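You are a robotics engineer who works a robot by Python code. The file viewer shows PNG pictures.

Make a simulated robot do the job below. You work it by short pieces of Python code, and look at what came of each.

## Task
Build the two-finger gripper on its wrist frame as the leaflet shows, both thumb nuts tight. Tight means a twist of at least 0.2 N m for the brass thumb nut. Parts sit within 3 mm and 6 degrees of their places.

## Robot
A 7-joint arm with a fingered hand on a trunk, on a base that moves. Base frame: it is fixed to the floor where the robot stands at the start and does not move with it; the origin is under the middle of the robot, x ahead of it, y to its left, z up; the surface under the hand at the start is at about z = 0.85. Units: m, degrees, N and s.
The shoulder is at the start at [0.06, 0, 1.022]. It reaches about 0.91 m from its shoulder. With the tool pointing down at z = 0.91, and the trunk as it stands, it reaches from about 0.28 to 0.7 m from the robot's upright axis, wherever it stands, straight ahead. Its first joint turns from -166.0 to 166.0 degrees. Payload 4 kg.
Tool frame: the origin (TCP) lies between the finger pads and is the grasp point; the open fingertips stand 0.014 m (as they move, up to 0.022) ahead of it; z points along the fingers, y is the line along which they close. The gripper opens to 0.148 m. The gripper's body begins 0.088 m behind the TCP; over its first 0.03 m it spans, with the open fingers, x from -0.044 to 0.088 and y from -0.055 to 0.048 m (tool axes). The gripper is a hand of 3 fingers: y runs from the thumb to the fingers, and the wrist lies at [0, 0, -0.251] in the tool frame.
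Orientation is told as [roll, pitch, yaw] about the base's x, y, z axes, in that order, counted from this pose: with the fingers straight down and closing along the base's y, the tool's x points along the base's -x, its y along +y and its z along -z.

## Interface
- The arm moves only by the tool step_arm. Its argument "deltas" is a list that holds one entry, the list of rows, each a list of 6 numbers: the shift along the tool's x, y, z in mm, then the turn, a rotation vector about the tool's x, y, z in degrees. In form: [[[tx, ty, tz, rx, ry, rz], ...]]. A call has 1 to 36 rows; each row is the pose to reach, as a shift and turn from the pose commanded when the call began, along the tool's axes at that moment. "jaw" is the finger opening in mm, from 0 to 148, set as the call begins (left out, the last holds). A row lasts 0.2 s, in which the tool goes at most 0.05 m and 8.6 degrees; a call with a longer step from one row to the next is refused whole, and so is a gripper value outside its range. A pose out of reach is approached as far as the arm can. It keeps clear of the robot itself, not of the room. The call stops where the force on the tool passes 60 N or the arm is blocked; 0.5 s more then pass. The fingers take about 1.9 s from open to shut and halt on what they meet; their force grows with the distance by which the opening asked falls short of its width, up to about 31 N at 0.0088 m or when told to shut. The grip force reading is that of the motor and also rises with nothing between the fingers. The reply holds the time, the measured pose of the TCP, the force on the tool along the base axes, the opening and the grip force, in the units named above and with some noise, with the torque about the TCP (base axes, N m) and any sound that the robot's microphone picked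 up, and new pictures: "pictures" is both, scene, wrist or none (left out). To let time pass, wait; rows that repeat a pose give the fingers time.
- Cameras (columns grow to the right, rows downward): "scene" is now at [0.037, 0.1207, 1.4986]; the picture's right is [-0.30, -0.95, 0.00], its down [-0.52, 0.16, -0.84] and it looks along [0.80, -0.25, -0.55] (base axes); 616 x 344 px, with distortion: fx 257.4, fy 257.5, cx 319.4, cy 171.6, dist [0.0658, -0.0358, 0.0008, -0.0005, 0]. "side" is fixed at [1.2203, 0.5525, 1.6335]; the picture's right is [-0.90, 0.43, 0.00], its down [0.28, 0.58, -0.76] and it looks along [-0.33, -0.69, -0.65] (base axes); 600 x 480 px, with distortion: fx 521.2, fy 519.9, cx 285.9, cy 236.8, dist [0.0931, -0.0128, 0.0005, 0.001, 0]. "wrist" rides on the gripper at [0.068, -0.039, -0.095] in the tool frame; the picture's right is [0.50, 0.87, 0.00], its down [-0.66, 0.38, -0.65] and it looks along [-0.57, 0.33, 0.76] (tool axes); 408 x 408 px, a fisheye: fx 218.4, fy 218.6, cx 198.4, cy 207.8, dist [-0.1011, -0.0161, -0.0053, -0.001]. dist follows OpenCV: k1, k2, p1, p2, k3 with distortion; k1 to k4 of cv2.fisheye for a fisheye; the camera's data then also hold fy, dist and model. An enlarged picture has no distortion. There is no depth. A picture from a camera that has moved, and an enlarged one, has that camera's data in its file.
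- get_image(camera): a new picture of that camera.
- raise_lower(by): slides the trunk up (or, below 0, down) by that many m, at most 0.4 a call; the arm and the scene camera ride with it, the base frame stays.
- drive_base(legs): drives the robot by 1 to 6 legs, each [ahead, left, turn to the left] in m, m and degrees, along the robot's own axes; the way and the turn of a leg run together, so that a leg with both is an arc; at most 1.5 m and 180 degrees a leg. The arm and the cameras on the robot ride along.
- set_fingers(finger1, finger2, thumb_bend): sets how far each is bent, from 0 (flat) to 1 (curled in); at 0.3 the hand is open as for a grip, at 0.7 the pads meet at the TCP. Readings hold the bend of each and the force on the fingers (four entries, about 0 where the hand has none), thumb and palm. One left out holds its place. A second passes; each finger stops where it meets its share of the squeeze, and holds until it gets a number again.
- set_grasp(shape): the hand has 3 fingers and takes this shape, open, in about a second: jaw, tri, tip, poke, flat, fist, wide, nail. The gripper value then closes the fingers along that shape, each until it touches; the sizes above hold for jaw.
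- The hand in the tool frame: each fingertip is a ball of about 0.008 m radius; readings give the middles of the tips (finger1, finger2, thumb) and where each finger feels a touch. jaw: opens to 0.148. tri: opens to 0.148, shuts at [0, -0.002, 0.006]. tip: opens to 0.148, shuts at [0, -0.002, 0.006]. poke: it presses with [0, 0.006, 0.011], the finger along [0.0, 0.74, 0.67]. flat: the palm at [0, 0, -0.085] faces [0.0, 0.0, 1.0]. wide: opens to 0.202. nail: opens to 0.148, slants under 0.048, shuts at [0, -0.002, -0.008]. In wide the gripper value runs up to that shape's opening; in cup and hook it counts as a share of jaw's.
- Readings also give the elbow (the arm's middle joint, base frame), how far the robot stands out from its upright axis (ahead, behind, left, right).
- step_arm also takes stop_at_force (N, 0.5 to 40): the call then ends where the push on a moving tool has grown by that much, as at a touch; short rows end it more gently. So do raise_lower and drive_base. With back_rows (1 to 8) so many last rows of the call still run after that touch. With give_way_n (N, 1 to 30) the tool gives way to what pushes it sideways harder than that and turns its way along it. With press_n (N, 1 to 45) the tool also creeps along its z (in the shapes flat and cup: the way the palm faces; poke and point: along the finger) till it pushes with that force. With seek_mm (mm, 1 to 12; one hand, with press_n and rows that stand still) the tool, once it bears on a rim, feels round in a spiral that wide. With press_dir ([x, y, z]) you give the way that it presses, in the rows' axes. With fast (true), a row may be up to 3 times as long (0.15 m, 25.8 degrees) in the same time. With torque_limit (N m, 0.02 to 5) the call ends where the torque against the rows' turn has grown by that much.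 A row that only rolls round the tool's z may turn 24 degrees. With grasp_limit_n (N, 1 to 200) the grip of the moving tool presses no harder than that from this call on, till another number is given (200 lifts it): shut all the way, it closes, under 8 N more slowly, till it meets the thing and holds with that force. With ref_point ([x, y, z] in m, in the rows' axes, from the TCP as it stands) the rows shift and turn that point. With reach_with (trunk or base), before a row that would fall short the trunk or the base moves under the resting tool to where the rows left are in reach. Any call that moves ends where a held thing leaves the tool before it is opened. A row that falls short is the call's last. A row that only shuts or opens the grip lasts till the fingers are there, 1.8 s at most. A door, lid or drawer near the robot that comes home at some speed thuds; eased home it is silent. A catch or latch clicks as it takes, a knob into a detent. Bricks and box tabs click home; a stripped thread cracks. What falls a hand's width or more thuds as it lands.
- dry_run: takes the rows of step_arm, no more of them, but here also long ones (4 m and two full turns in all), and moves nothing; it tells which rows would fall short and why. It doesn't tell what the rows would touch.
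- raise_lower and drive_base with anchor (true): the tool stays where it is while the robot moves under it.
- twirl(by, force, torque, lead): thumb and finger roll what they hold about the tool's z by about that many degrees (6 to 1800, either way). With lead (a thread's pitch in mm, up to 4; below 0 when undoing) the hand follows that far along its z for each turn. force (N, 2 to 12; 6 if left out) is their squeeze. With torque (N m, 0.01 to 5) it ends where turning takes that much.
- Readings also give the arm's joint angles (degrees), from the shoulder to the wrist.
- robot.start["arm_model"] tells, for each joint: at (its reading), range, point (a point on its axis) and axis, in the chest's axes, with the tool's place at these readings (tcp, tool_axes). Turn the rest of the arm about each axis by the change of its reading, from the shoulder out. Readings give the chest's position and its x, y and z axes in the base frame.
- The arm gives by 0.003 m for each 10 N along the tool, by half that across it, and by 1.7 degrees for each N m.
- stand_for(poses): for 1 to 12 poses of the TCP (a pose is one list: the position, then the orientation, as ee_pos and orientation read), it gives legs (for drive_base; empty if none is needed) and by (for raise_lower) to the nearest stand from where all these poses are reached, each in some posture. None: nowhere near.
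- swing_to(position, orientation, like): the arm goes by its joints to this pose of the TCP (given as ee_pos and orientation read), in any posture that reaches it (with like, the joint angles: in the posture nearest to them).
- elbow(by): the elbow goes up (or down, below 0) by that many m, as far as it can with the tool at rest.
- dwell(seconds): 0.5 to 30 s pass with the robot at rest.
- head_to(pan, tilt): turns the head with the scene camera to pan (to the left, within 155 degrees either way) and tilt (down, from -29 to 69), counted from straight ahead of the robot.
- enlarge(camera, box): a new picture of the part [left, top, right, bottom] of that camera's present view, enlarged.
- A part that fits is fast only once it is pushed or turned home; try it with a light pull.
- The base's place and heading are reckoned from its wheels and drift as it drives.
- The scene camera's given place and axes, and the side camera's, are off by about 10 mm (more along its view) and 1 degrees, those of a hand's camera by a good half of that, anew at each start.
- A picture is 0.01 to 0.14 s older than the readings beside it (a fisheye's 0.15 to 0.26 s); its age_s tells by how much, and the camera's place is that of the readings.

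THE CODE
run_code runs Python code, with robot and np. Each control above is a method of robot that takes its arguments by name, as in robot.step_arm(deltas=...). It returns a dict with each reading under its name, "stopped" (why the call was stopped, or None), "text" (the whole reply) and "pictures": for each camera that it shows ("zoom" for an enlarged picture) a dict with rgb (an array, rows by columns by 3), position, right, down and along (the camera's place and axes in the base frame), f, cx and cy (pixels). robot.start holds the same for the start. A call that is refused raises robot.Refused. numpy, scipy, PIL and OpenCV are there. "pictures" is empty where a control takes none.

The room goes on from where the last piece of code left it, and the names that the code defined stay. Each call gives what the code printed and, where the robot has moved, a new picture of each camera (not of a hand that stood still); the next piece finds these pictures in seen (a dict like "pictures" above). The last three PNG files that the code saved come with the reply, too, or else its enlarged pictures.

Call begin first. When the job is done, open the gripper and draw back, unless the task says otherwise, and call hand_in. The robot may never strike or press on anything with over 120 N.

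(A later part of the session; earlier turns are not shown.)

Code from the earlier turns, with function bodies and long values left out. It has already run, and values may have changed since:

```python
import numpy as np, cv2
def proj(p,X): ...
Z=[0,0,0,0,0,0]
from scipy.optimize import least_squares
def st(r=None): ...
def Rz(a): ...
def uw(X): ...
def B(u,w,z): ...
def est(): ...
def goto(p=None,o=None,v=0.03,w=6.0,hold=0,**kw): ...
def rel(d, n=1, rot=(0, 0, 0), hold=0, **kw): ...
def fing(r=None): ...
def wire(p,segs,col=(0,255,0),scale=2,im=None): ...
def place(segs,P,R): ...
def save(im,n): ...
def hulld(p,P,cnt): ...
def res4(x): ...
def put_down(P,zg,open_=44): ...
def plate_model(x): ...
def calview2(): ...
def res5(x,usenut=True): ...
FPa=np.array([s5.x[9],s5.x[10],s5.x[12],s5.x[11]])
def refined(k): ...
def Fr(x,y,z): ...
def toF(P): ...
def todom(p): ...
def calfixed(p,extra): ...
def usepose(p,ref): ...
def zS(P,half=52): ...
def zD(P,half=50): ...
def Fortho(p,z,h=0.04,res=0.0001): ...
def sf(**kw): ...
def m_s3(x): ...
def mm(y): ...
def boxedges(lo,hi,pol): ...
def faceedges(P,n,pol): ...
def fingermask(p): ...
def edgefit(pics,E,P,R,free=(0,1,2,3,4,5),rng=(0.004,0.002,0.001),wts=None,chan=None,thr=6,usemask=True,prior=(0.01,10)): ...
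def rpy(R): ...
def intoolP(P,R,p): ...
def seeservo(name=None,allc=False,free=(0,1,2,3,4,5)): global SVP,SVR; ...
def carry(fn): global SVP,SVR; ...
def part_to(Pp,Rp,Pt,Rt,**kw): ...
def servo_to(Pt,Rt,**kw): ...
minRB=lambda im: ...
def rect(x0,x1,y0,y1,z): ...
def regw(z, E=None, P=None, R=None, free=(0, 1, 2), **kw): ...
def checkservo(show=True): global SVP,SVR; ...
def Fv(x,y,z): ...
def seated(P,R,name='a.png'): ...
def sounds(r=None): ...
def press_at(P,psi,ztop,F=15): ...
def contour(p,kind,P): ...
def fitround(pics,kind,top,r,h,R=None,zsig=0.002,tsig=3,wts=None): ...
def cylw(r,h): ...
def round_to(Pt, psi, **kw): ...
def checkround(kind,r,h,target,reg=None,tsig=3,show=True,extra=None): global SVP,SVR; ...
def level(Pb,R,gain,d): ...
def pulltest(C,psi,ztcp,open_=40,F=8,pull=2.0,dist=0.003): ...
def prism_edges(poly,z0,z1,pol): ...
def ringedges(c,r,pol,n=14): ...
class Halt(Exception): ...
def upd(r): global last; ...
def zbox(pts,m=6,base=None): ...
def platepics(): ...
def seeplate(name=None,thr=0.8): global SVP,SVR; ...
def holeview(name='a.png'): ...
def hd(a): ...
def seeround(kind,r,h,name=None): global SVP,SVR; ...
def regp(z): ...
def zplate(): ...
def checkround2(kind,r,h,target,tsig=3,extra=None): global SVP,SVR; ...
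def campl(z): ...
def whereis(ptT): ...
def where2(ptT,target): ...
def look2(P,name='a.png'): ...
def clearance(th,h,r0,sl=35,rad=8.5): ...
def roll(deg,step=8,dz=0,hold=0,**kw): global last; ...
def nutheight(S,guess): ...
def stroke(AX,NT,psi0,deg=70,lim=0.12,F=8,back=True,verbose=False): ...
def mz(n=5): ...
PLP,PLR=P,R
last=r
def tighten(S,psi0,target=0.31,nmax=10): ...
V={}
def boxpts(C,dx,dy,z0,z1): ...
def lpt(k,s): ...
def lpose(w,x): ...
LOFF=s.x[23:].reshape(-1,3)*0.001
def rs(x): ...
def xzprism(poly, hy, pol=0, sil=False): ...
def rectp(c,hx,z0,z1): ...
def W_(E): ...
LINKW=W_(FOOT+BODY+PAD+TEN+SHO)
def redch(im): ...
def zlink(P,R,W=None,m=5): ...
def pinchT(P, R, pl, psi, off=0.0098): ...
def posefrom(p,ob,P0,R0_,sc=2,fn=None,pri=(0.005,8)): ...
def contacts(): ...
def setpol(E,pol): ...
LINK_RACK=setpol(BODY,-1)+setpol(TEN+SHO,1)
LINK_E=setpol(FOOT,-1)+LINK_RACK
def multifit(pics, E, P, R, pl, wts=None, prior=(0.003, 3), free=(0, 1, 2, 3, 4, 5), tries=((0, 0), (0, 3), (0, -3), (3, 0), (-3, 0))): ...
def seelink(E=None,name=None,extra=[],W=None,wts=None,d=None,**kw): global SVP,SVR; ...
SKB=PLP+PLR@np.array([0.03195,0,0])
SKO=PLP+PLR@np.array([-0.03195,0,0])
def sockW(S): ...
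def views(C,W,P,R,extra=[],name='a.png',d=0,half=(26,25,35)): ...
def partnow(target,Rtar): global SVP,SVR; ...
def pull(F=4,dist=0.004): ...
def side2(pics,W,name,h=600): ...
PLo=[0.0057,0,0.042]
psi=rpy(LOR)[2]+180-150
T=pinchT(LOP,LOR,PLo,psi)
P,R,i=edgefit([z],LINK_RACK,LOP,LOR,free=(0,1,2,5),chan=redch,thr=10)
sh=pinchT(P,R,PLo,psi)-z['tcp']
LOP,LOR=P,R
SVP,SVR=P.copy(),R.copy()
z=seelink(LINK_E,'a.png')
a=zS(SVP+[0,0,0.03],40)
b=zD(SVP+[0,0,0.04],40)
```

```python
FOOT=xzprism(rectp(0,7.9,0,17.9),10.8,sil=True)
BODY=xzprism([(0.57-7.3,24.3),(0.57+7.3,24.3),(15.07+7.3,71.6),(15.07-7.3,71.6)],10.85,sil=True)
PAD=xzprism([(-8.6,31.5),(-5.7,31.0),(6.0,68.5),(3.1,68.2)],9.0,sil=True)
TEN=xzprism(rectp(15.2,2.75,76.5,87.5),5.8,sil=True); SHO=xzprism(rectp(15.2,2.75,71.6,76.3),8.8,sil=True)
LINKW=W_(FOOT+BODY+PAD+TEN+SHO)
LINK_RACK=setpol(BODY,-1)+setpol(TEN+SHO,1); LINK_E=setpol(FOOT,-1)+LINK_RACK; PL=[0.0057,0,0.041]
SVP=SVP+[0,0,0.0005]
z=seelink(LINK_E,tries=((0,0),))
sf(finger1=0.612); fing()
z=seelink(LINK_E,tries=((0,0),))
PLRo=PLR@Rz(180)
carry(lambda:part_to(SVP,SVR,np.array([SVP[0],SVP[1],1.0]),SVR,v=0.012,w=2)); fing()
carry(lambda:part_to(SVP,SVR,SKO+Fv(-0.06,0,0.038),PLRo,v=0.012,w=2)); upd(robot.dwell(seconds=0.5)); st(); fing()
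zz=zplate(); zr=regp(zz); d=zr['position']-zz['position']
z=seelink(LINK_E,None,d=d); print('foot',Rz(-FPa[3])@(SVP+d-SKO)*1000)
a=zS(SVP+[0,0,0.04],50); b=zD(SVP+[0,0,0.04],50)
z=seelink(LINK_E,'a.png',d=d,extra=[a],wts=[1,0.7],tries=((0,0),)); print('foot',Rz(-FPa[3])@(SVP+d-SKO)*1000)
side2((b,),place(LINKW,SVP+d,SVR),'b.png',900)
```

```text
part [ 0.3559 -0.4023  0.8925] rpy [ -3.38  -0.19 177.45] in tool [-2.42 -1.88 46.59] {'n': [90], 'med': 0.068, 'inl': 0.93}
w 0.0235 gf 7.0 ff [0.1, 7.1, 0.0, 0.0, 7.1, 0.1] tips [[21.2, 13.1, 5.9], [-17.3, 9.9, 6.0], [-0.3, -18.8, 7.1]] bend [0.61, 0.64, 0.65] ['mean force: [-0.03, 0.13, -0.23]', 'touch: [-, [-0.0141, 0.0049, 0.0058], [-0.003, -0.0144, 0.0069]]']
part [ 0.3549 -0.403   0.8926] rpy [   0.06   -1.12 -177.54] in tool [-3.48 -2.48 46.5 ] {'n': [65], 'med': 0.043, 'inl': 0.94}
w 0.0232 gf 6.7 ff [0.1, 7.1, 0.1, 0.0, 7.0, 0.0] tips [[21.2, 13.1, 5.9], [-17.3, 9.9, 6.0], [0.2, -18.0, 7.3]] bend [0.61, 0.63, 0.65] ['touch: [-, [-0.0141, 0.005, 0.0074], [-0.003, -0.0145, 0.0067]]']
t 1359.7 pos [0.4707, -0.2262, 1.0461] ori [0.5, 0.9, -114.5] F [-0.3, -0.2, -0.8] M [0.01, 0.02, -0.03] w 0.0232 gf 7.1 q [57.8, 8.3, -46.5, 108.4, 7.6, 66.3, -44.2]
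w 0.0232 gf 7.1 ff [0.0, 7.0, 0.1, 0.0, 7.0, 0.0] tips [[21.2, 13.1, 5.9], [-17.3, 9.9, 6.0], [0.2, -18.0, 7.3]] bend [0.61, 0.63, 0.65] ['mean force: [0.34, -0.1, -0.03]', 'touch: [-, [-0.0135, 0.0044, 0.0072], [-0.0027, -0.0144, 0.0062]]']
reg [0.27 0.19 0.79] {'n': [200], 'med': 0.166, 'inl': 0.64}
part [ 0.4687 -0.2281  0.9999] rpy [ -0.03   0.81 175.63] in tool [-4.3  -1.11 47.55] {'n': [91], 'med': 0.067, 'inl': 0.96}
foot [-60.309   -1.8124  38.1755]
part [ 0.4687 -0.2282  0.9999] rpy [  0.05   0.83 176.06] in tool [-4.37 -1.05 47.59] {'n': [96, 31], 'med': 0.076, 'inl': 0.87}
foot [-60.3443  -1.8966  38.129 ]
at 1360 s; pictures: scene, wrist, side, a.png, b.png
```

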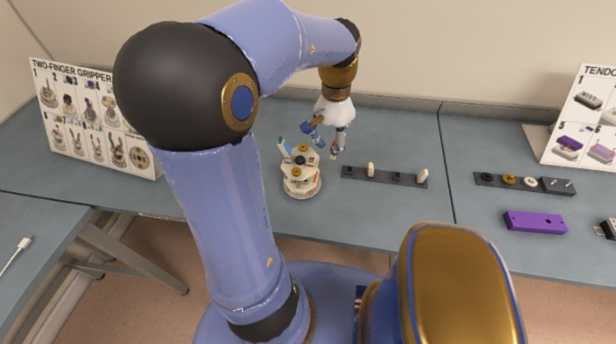

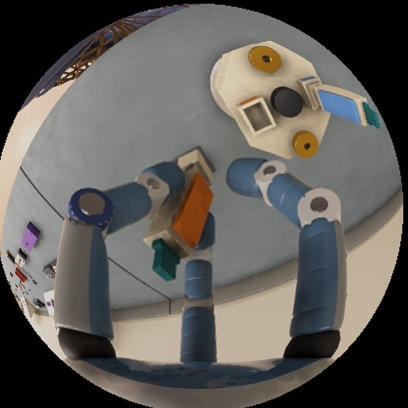

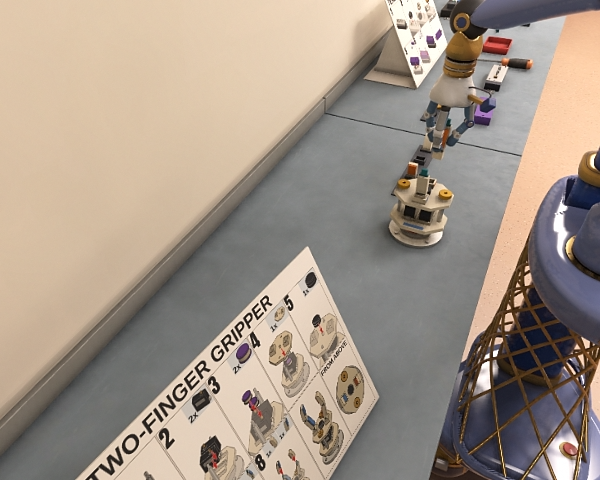

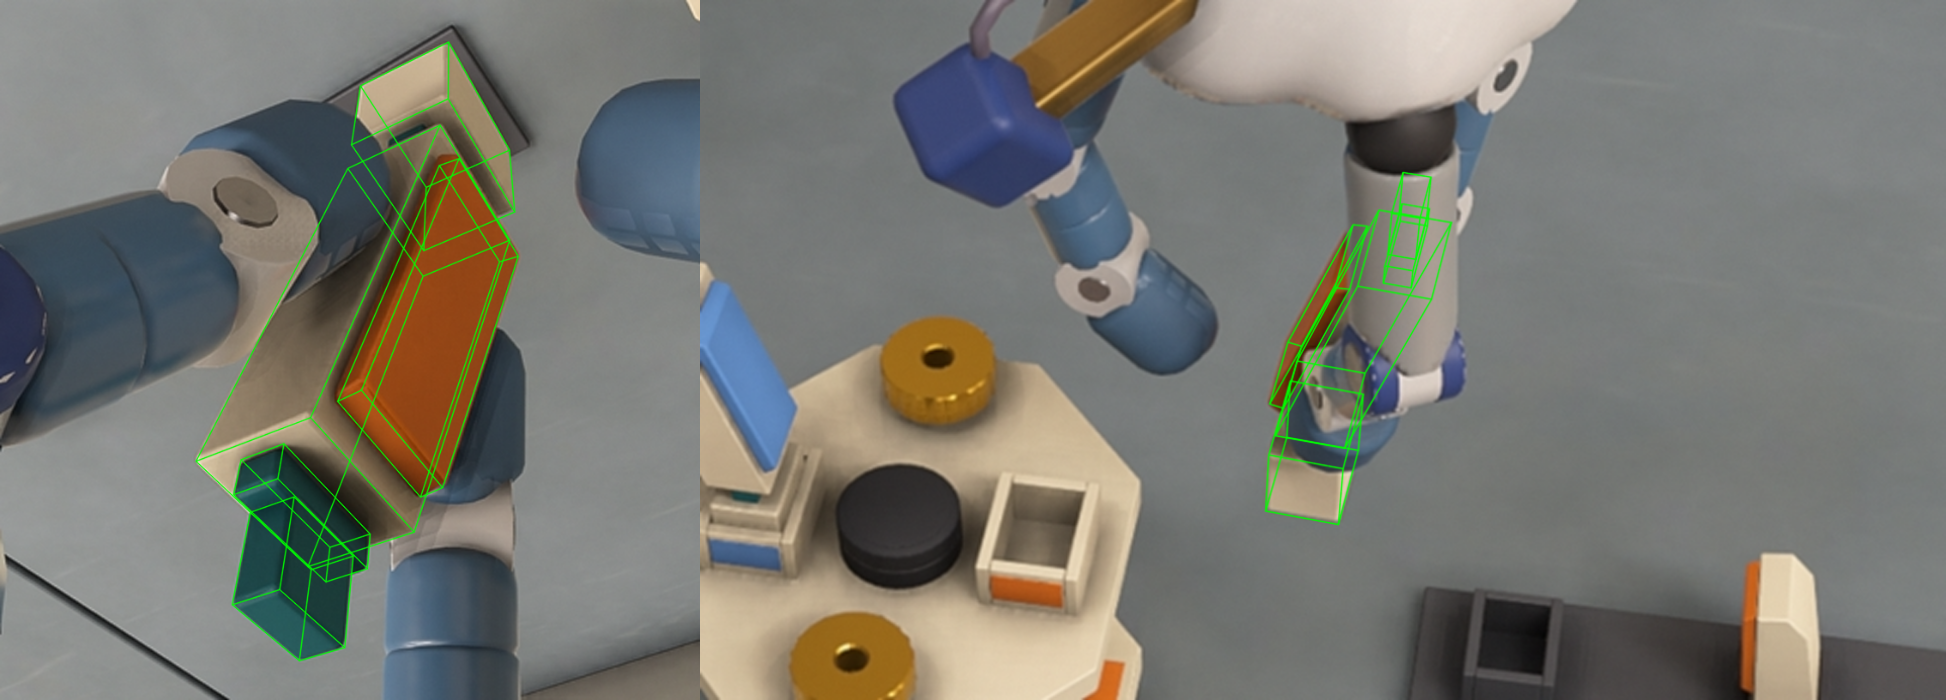

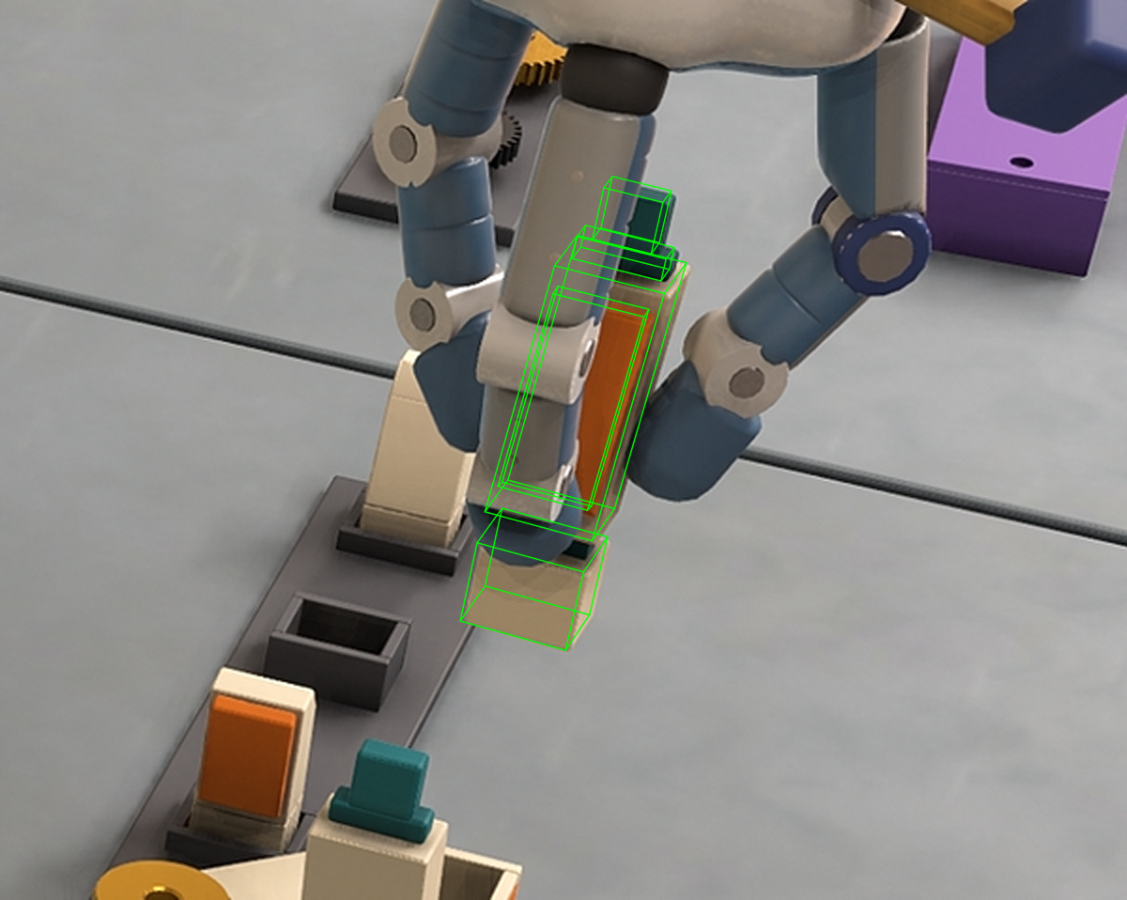

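```python
carry(lambda:part_to(SVP+d,SVR,SKO+[0,0,0.036],PLRo,v=0.008,w=1,stop_at_force=2)); upd(robot.dwell(seconds=0.5)); fing()
zz=zplate(); zr=regp(zz); d=zr['position']-zz['position']
z=seelink(LINK_E,None,d=d,tries=((0,0),)); print('foot',Rz(-FPa[3])@(SVP+d-SKO)*1000)
Pt,Rt=est(); partT=(Rt.T@(SVP-Pt),Rt.T@SVR)
carry(lambda:part_to(SVP+d,SVR,SKO+[0,0,0.018],PLRo,v=0.005,w=1,stop_at_force=1.5))
e,d=partnow(SKO,PLRo)
views(SKO+[0,0,0.018],W_(FOOT),SVP+d,SVR,sockW(SKO),d=d,half=(25,25,30));
```

```text
w 0.0232 gf 7.0 ff [0.0, 6.9, 0.0, 0.1, 7.0, 0.0] tips [[21.2, 13.1, 5.9], [-17.3, 9.9, 6.0], [0.2, -18.0, 7.3]] bend [0.61, 0.63, 0.65] ['mean force: [0.22, -0.06, 0.06]', 'touch: [-, [-0.0141, 0.0052, 0.0073], [-0.0032, -0.0145, 0.006]]']
reg [0.71 0.99 1.11] {'n': [141], 'med': 0.059, 'inl': 0.78}
part [ 0.5152 -0.1884  0.9974] rpy [  0.12   0.26 179.23] in tool [-3.94 -1.09 47.4 ] {'n': [77], 'med': 0.077, 'inl': 0.95}
foot [ 0.7647  1.1335 35.6533]
reg [ 0.79 -0.38  0.51] {'n': [135], 'med': 0.035, 'inl': 0.84}
off [-0.26 -1.08 17.73] [ 0.09 -0.13 -0.45] F [-0.27, -0.57, -0.19]
at 1365 s; pictures: scene, wrist, side, a.png
```

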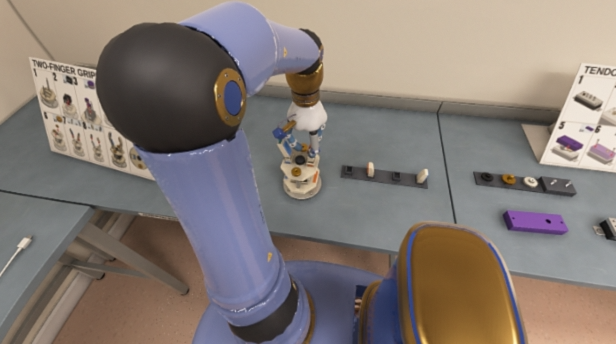

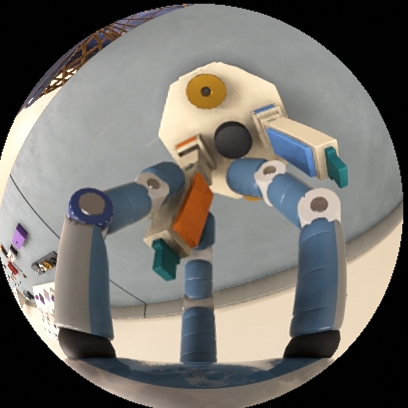

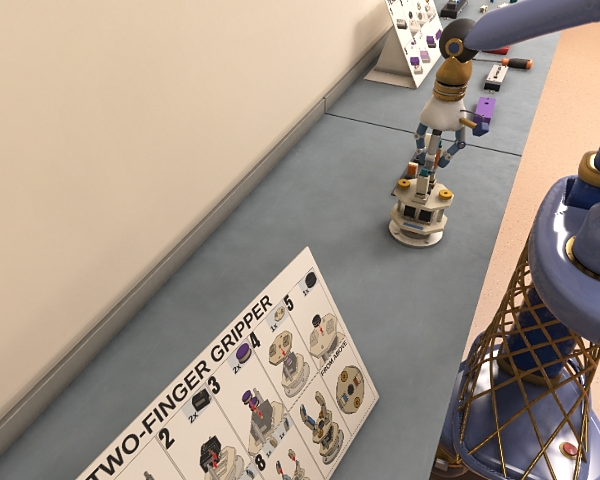

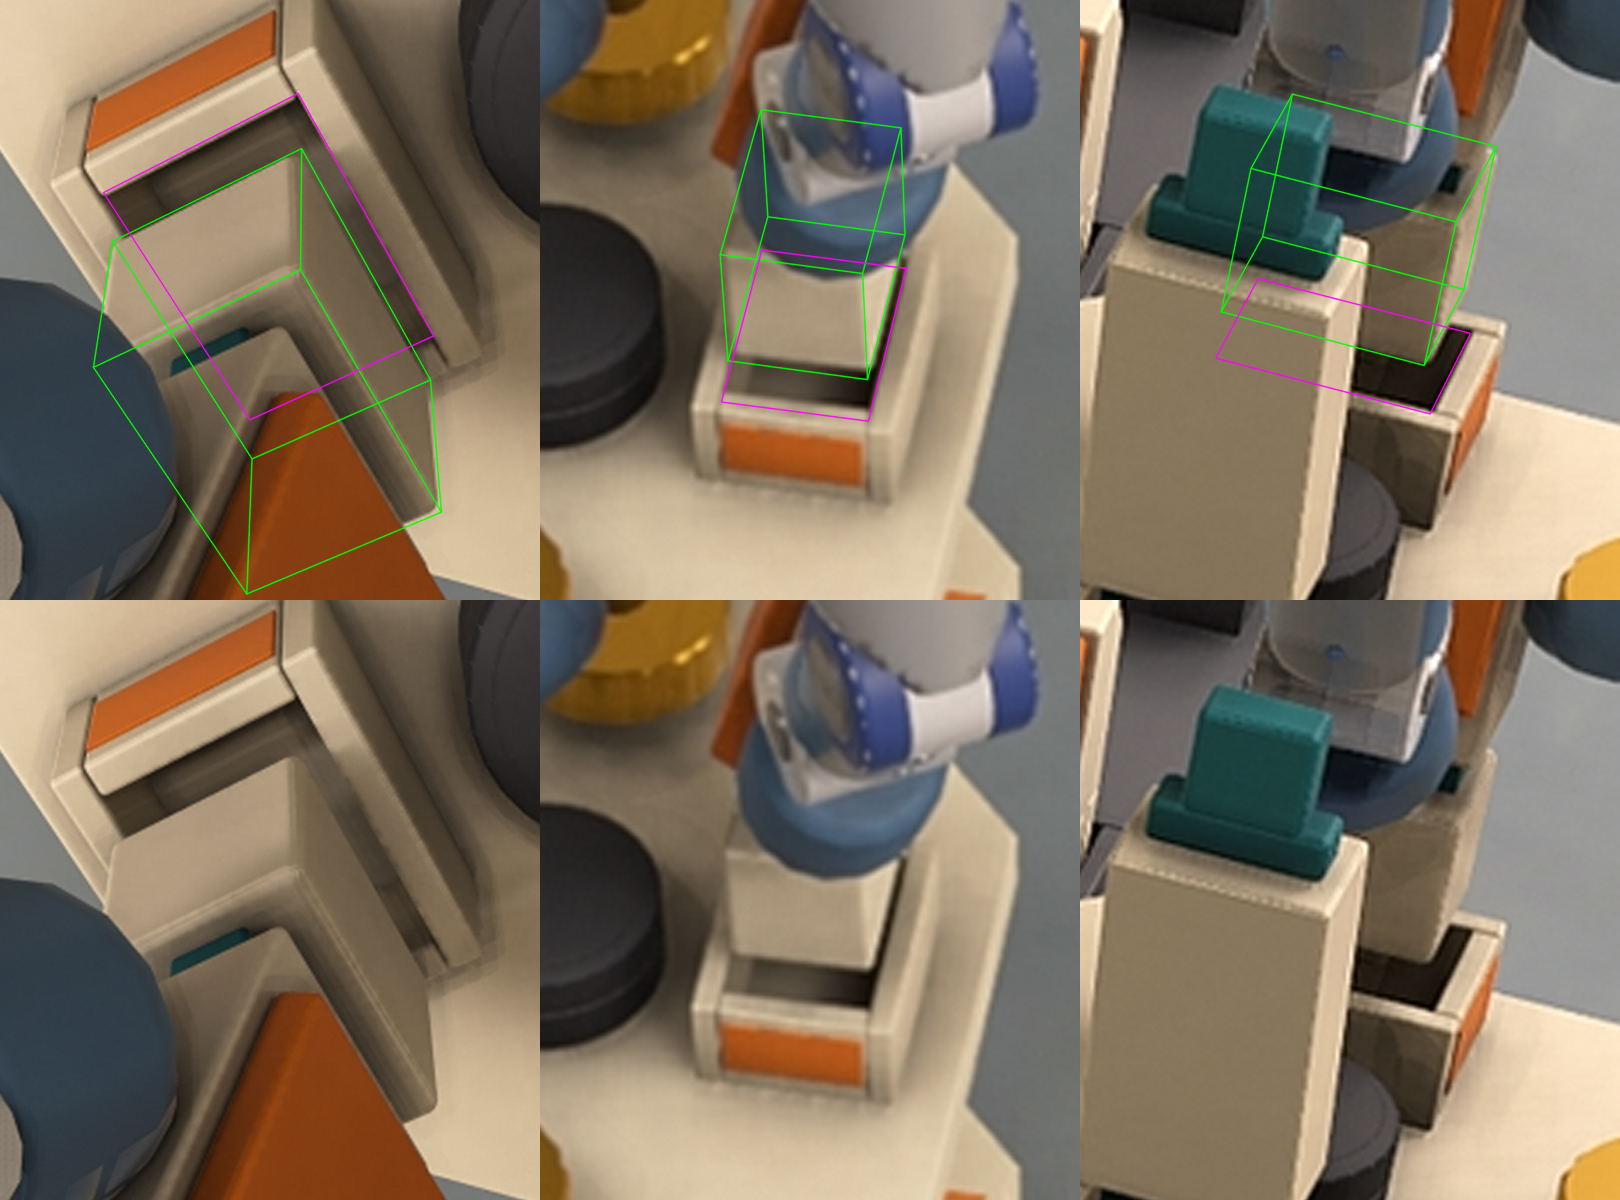

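```python
rel(Fv(0.0005,0.0007,-0.003),4,stop_at_force=1.5); e,d=partnow(SKO,PLRo)
rel(Fv((0.0002-e[0])*0.7,(-0.0004-e[1])*0.7,-0.0065),10,stop_at_force=1.5); e,d=partnow(SKO,PLRo); fing()
views(SKO+[0,0,0.018],W_(FOOT),SVP+d,SVR,sockW(SKO),d=d,half=(25,25,30));
```

```text
reg [0.41 0.26 1.06] {'n': [138], 'med': 0.042, 'inl': 0.79}
off [ 0.67 -0.91 15.04] [ 0.06 -0.12 -0.49] F [-0.04, -0.15, -0.17]
reg [-0.17  0.05  0.21] {'n': [139], 'med': 0.05, 'inl': 0.74}
off [0.67 0.08 8.63] [ 0.09 -0.13 -0.45] F [-0.14, 0.01, -0.11]
w 0.0232 gf 6.3 ff [0.1, 7.1, 0.1, 0.0, 7.0, 0.0] tips [[21.2, 13.1, 5.9], [-17.3, 9.9, 6.0], [0.2, -18.0, 7.3]] bend [0.61, 0.63, 0.65] ['mean force: [-0.14, 0.01, -0.11]', 'touch: [-, [-0.0144, 0.0059, 0.0074], [-0.0031, -0.0135, 0.0073]]']
at 1369 s; pictures: scene, wrist, side, a.png
```

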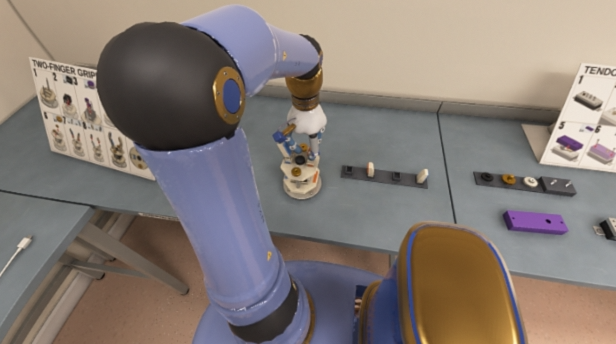

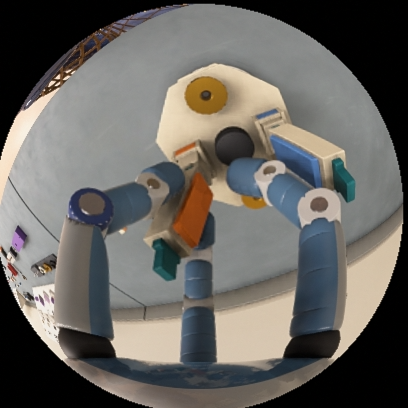

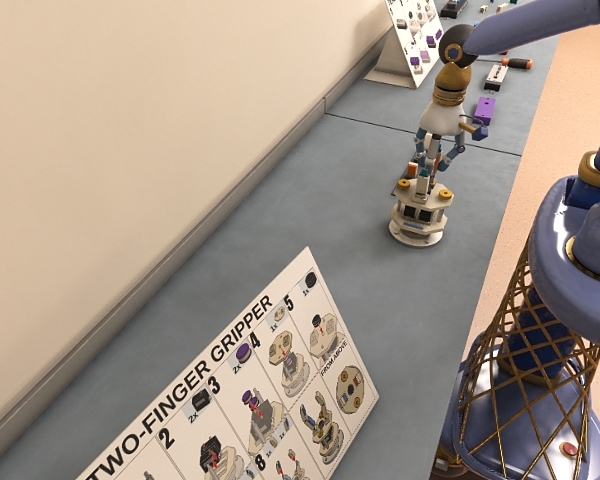

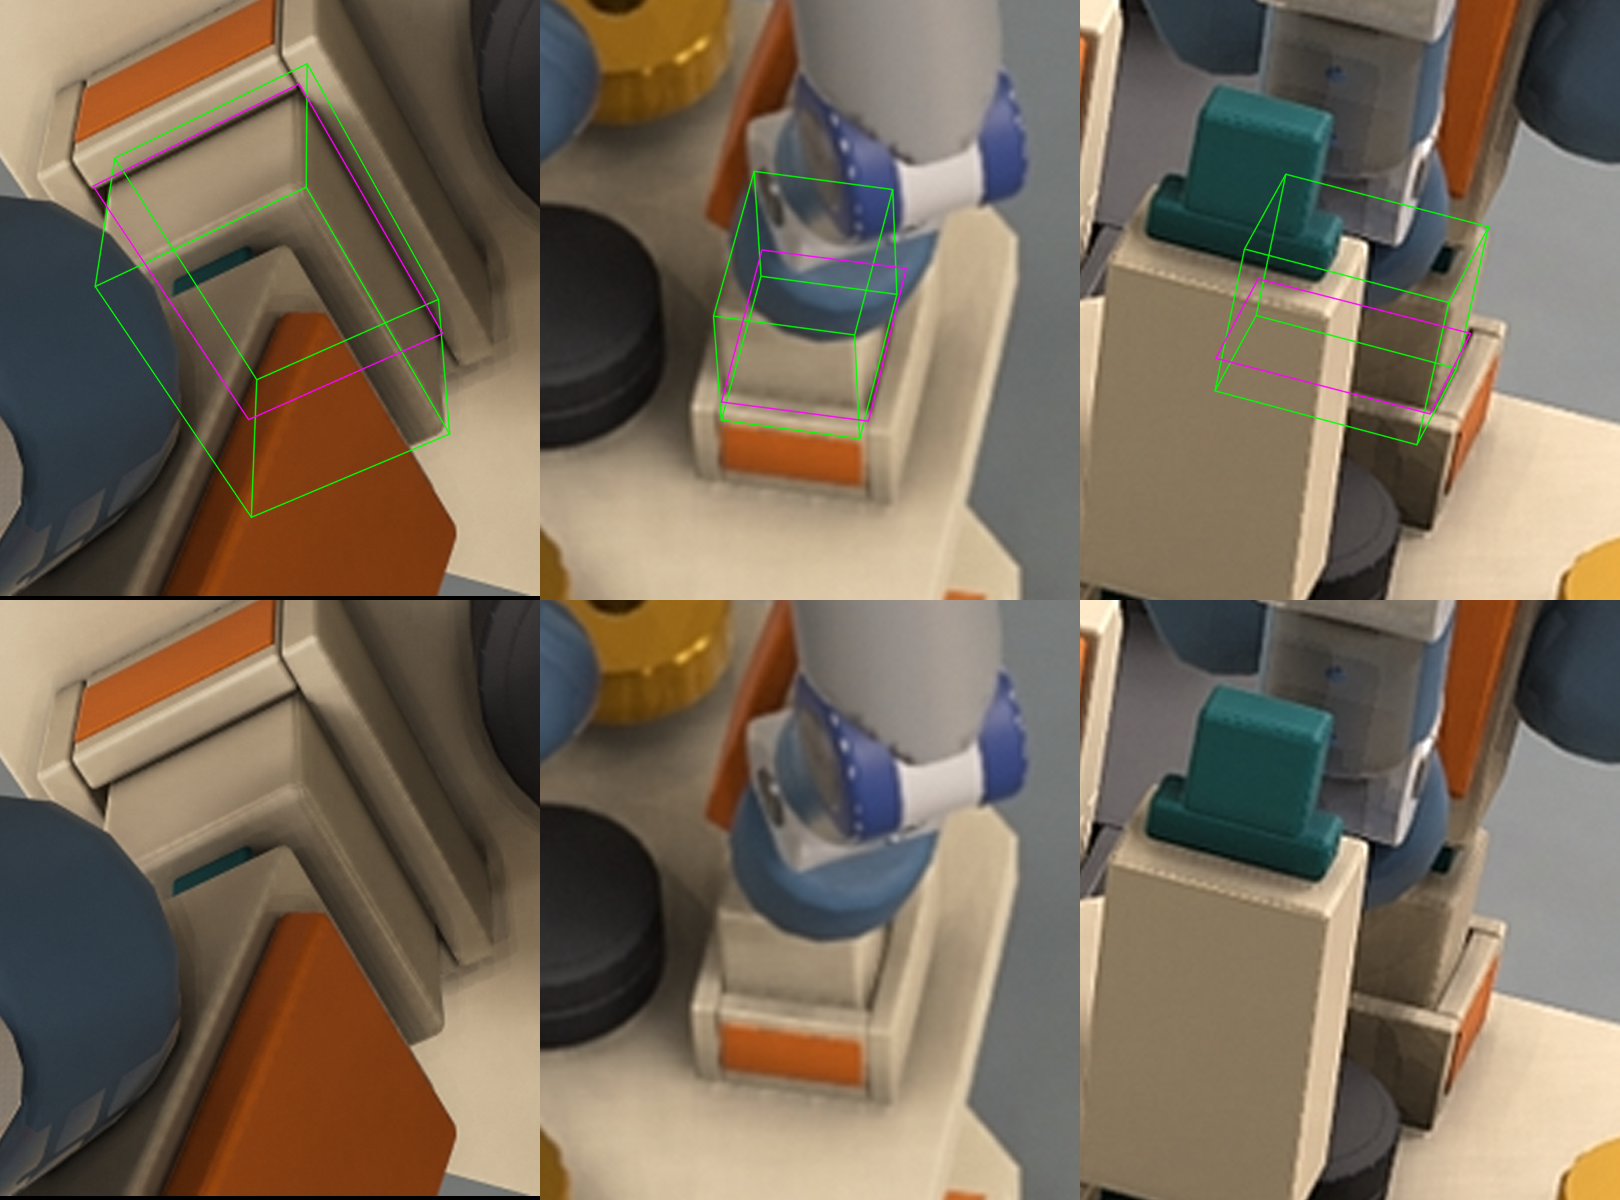

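```python
rel(Fv(-0.0002,-0.0003,-0.013),20,stop_at_force=4); print(sounds()); e,d=partnow(SKO,PLRo); fing()
z=seelink(LINK_RACK,'a.png',d=d); print('foot',Rz(-FPa[3])@(SVP+d-SKO)*1000)
```

```text
STOPPED: stopped in row 17: the force on the tool changed by as much as was ask
>>> heard: snap at 1373.2
['touch: [-, [-0.0136, 0.0059, 0.0067], [-0.0032, -0.0126, 0.0063]]', 'heard: snap', "stopped in row 17: the force on the tool changed by as much as was asked; the commanded pose now lies on the row's line, as far along as the tool got"]
reg [ 0.   -0.13  0.76] {'n': [133], 'med': 0.047, 'inl': 0.78}
off [-0.94 -0.06 -0.34] [ 0.16 -0.13 -0.47] F [0.29, -0.17, 1.8]
w 0.0226 gf 5.7 ff [0.0, 5.6, 0.0, 0.1, 5.5, 0.0] tips [[21.2, 13.1, 5.9], [-17.0, 11.5, 7.2], [-0.2, -17.5, 6.2]] bend [0.61, 0.63, 0.64] ['mean force: [0.29, -0.17, 1.8]', 'touch: [-, [-0.0138, 0.0054, 0.0071], [-0.0032, -0.0132, 0.0063]]']
part [ 0.5152 -0.1891  0.9621] rpy [ -1.45   1.28 179.22] in tool [-2.5  -0.95 46.75] {'n': [63], 'med': 0.035, 'inl': 0.99}
foot [0.3678 0.5635 0.3018]
at 1374 s; pictures: scene, wrist, side, a.png
```

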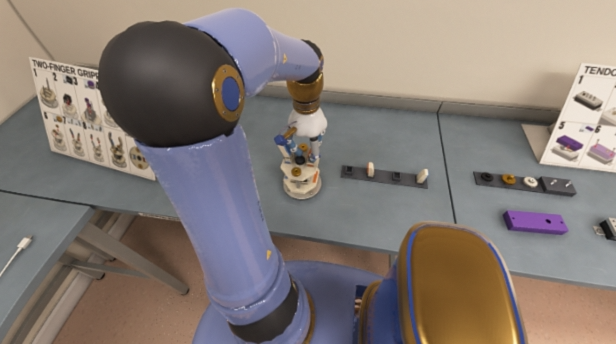

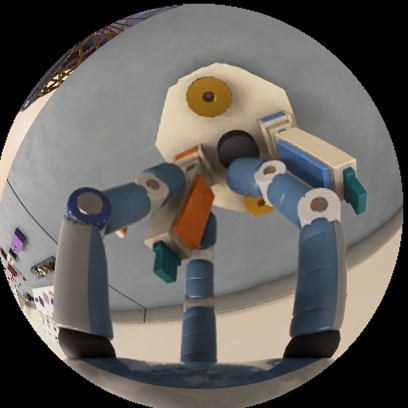

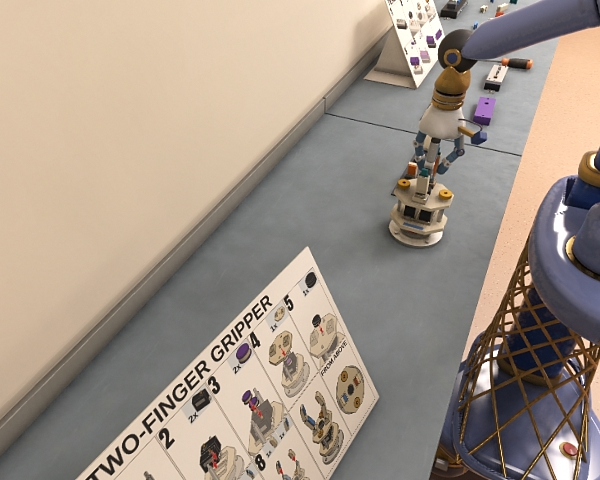

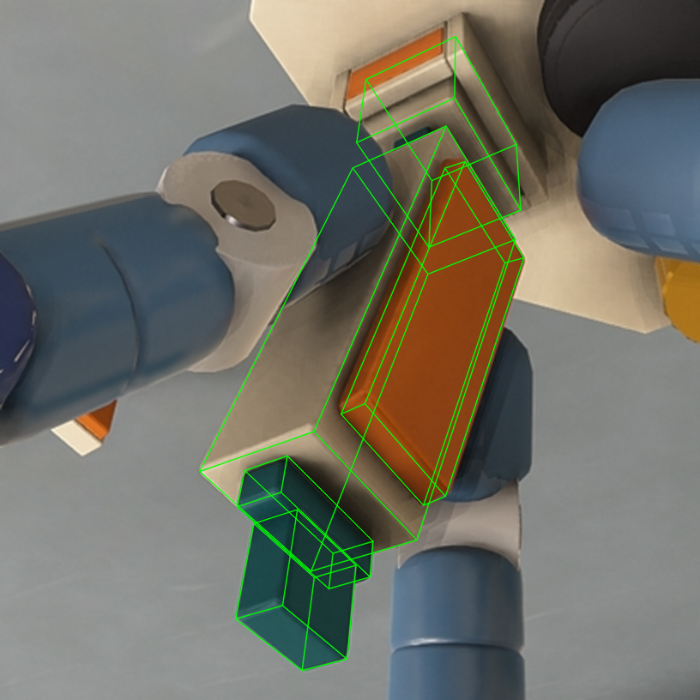

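```python
pull(5)
rel([0,0,-0.0005],1)
sf(finger2=0.575,thumb_bend=0.58); fing()
rel([0,0,0.075],14,stop_at_force=2.5); st(); fing()
assert not last.get('stopped')
psi=38.3-150
goto(B(0.13,0.55,1.09),[0,0,psi],jaw=80); upd(robot.dwell(seconds=0.5))
a=zS(PLP+[0,0,0.04],55); b=zD(PLP+[0,0,0.04],50)
side2((a,b),place(LINKW,SKB,PLR)+place(LINKW,SKO,PLRo),'c.png')
for S,Rr in ((SKB,PLR),(SKO,PLRo)):
    P,R,i=edgefit([a,b],LINK_RACK,S,Rr,chan=redch,thr=12,rng=(0.002,0.001,0.0006),prior=(0.002,1)); print(Rz(-FPa[3])@(P-S)*1000,rpy(Rr.T@R),i)
TO0=B(0.112,0.538,0.8535); TB0=B(-0.04,0.536,0.8535)
goto(B(0.12,0.555,0.94),[0,0,psi],stop_at_force=3); upd(robot.dwell(seconds=0.5))
V['to1']=zbox(boxpts(TO0,0.016,0.016,0.853,0.91),m=3)
goto(B(-0.06,0.555,0.94),[0,0,psi],stop_at_force=3); upd(robot.dwell(seconds=0.5))
V['tb1']=zbox(boxpts(TB0,0.016,0.016,0.853,0.91),m=3)
for k,n in (('to1','a'),('tb1','b')): save(cv2.resize(V[k]['rgb'],None,fx=2.5,fy=2.5,interpolation=cv2.INTER_CUBIC),n+'.png')
```

```text
pull: force [0.21 0.01 2.57] -> [-0.21  0.03 -4.99] rise 1.9 mm
w 0.0351 gf 0.1 ff [0.0, 0.1, 0.0, 0.0, 0.0, 0.0] tips [[21.2, 13.1, 5.9], [-26.9, 15.8, 6.0], [0.2, -31.6, 6.2]] bend [0.61, 0.57, 0.57] ['mean force: [-0.1, 0.12, -1.13]']
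t 1381.3 pos [0.5168, -0.186, 1.087] ori [-0.5, 0.0, -110.6] F [0.6, -0.5, -0.4] M [-0.03, -0.04, 0.01] w 0.0351 gf 0.1 q [50.2, 4.3, -42.5, 104.2, 2.9, 73.0, -34.5]
w 0.0351 gf 0.1 ff [0.0, 0.0, 0.0, 0.0, 0.0, 0.0] tips [[21.2, 13.1, 5.9], [-27.9, 16.1, 5.4], [0.2, -31.6, 6.2]] bend [0.61, 0.57, 0.57] []
[0.7774 0.3538 0.3151] [ 0.0697 -0.5377 -1.0714] {'n': [6, 109], 'med': 0.034, 'inl': 0.93}
[-0.4716  0.208   0.7298] [-0.1627 -0.1732 -0.4806] {'n': [108, 111], 'med': 0.127, 'inl': 0.75}
at 1398 s; pictures: scene, wrist, side, c.png, a.png, b.png
```

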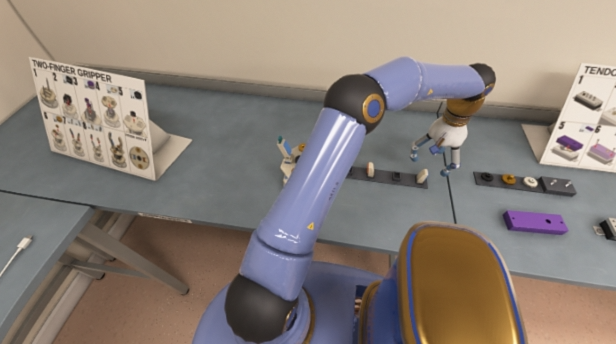

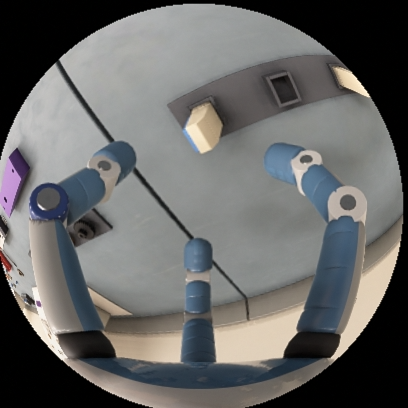

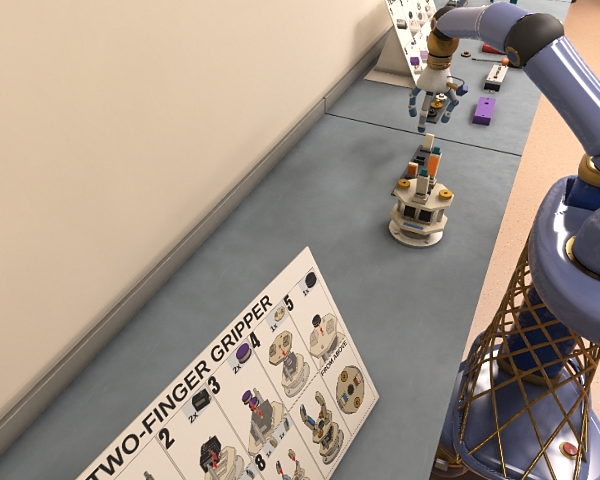

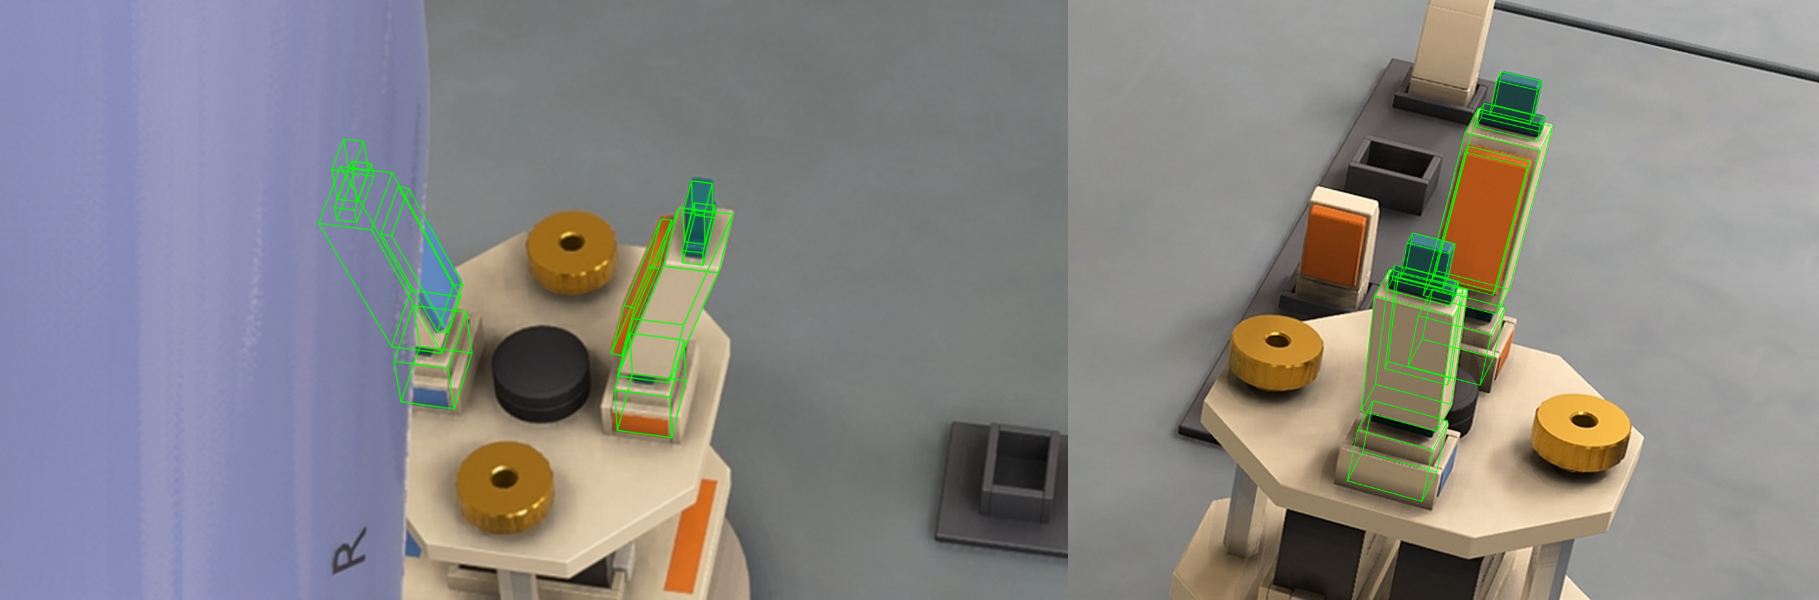

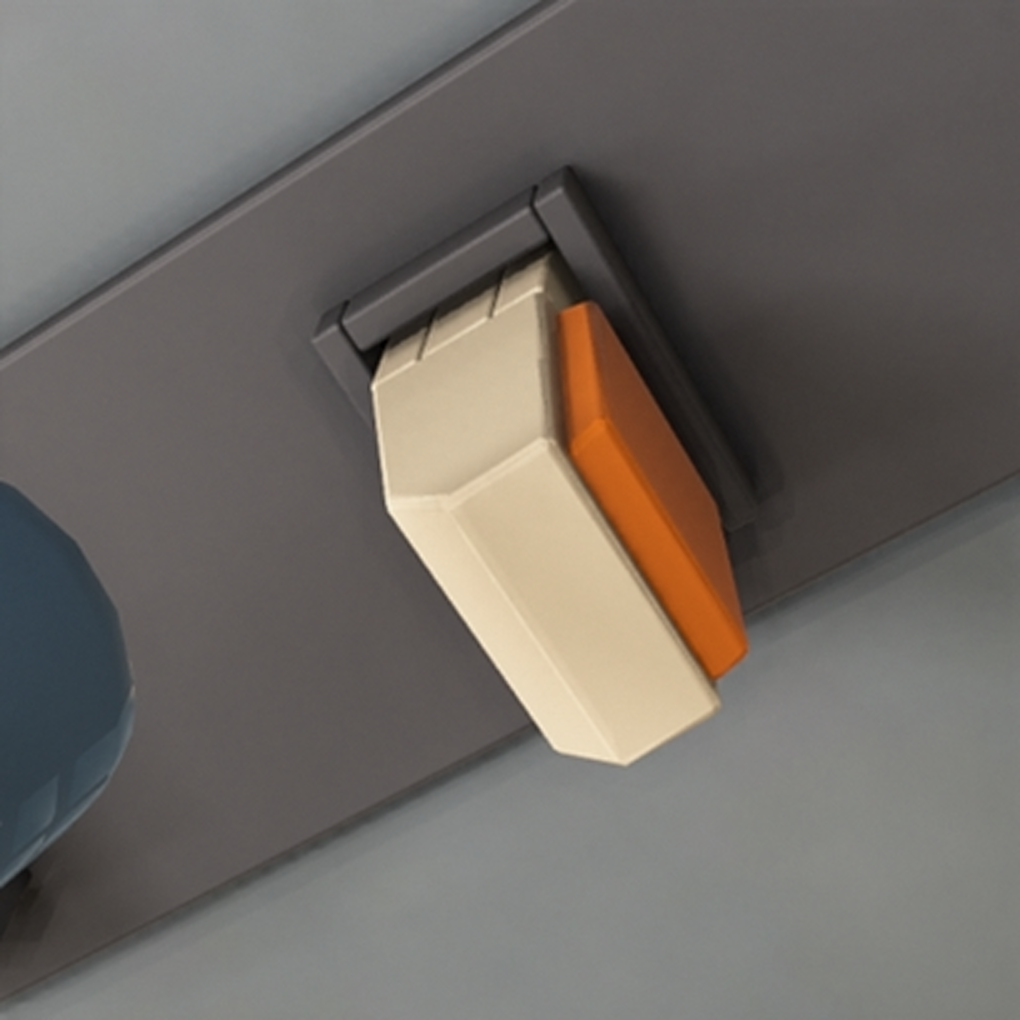

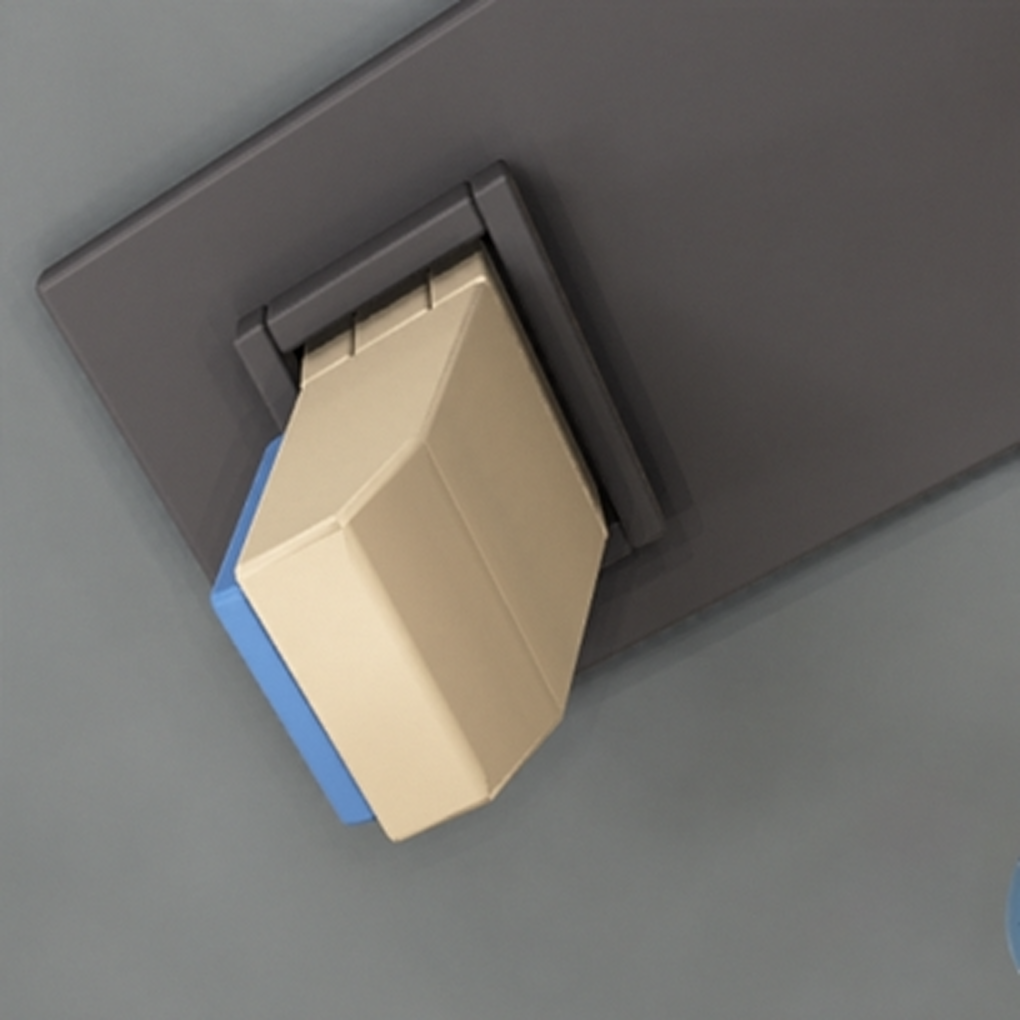

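```python
OT={'to1':(2.5,'o',0*LOFF[0],{'A-':(541,291),'B-':(372,386),'S-':(388,504),'U-':(447,502),'T-':(547,439),'T+':(721,707),'U+':(625,766),'S+':(556,750)}),
'bs':(3,'o',LOFF[3],{'T-':(1309,603),'U-':(1354,606),'S-':(1381,631),'B-':(1396,738),'A-':(1301,731),'T+':(1316,506),'U+':(1363,507),'S+':(1393,538)}),
'tb1':(2.5,'b',0*LOFF[0],{'B+':(488,277),'A+':(301,385),'S+':(425,441),'U+':(342,521),'T+':(237,571),'T-':(394,842),'U-':(491,798),'S-':(563,712),'B-':(607,533)}),
'os':(3,'b',LOFF[0],{'T+':(1416,611),'U+':(1366,600),'S+':(1316,622),'B+':(1233,717),'A+':(1331,727),'T-':(1408,505),'U-':(1359,499),'S-':(1310,524)}),
'od':(2,'o',LOFF[2],{'T+':(322,742),'U-':(503,748),'U+':(340,709)})}
tn=['fx','hy','z1','xs','zs','xu','xt','zt']; t0=np.array([8,11,11,1,42,-3,-11,52.])
def tpt(k,s):
    d=dict(zip(tn,s)); y=d['hy']*(1 if k[1]=='+' else -1)
    return 0.001*np.array({'A':[-d['fx'],y,d['z1']],'B':[d['fx'],y,d['z1']],'S':[d['xs'],y,d['zs']],'U':[d['xu'],y,d['zt']],'T':[d['xt'],y,d['zt']]}[k[0]])
def tpose(w,x):
    P=(TO0 if w=='o' else TB0)+[x[0]*0.001,x[1]*0.001,0.001]; R=Rz(38+(180 if w=='o' else 0)+x[2]); return P,R
def rs(x):
    s=x[:8]; out=[]
    for j,(v,(sc,w,o0,ob)) in enumerate(OT.items()):
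        P,R=tpose(w,x[8:11] if w=='o' else x[11:14]); off=x[14+3*j:17+3*j]*0.001; p=V[v]
        mm=np.linalg.norm(p['position']-P)/p['f']*1000
        for k,uv in ob.items(): out+=list((proj(p,P+R@tpt(k,s)+off+o0)[0]-((np.array(uv)+0.5)/sc-0.5))*mm/0.2)
        out+=list(off*1000/0.6)
    return np.array(out)
s=least_squares(rs,np.r_[t0,np.zeros(21)],loss='soft_l1'); print(np.std(s.fun))
TS=s.x[:8].copy(); print(dict(zip(tn,TS.round(2)))); print(s.x[8:11],s.x[11:14]); TOFF=s.x[14:].reshape(-1,3)*0.001; print(TOFF*1000)
TOP,TOR=tpose('o',s.x[8:11]); TBP,TBR=tpose('b',s.x[11:14]); print(uw(TOP),uw(TBP))
fx,hy,z1,xs,zs,xu,xt,zt=TS
TBASE=xzprism(rectp(0,fx+0.1,0,z1),hy+0.1,sil=True); TUP=xzprism([(-fx-0.1,z1),(fx+0.1,z1),(xs+0.1,zs),(xu,zt+0.1),(xt-0.1,zt+0.1)],hy+0.1,sil=True)
TIPW=W_(TBASE+TUP)
ims=[]
for j,(v,(sc,w,o0,ob)) in enumerate(OT.items()):
    if j==4: break
    P,R=(TOP,TOR) if w=='o' else (TBP,TBR)
    im=wire(V[v],place(TIPW,P+o0+TOFF[j],R),scale=sc); u,w=(proj(V[v],P+R@[0,0,0.03])[0]*sc).astype(int)
    im=cv2.copyMakeBorder(im,500,500,500,500,0); ims.append(im[w+150:w+900,u+260:u+740])
save(np.hstack(ims),'a.png')
```

```text
1.4447726707009902
{'fx': np.float64(7.89), 'hy': np.float64(10.63), 'z1': np.float64(12.74), 'xs': np.float64(2.11), 'zs': np.float64(40.2), 'xu': np.float64(-3.81), 'xt': np.float64(-11.48), 'zt': np.float64(46.83)}
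[-3.2443 -2.0627 -0.0252] [-1.4157 -1.0062 -0.7468]
[[-0.7371  0.0758  0.1131]
 [ 0.337  -0.0534  0.1896]
 [ 0.1884  0.2368 -0.369 ]
 [-0.185  -0.2506  0.123 ]
 [ 0.1807 -0.0371 -0.0994]]
[0.1082 0.5376 0.8545] [-0.0417  0.5359  0.8545]
at 1398 s; pictures: a.png
```

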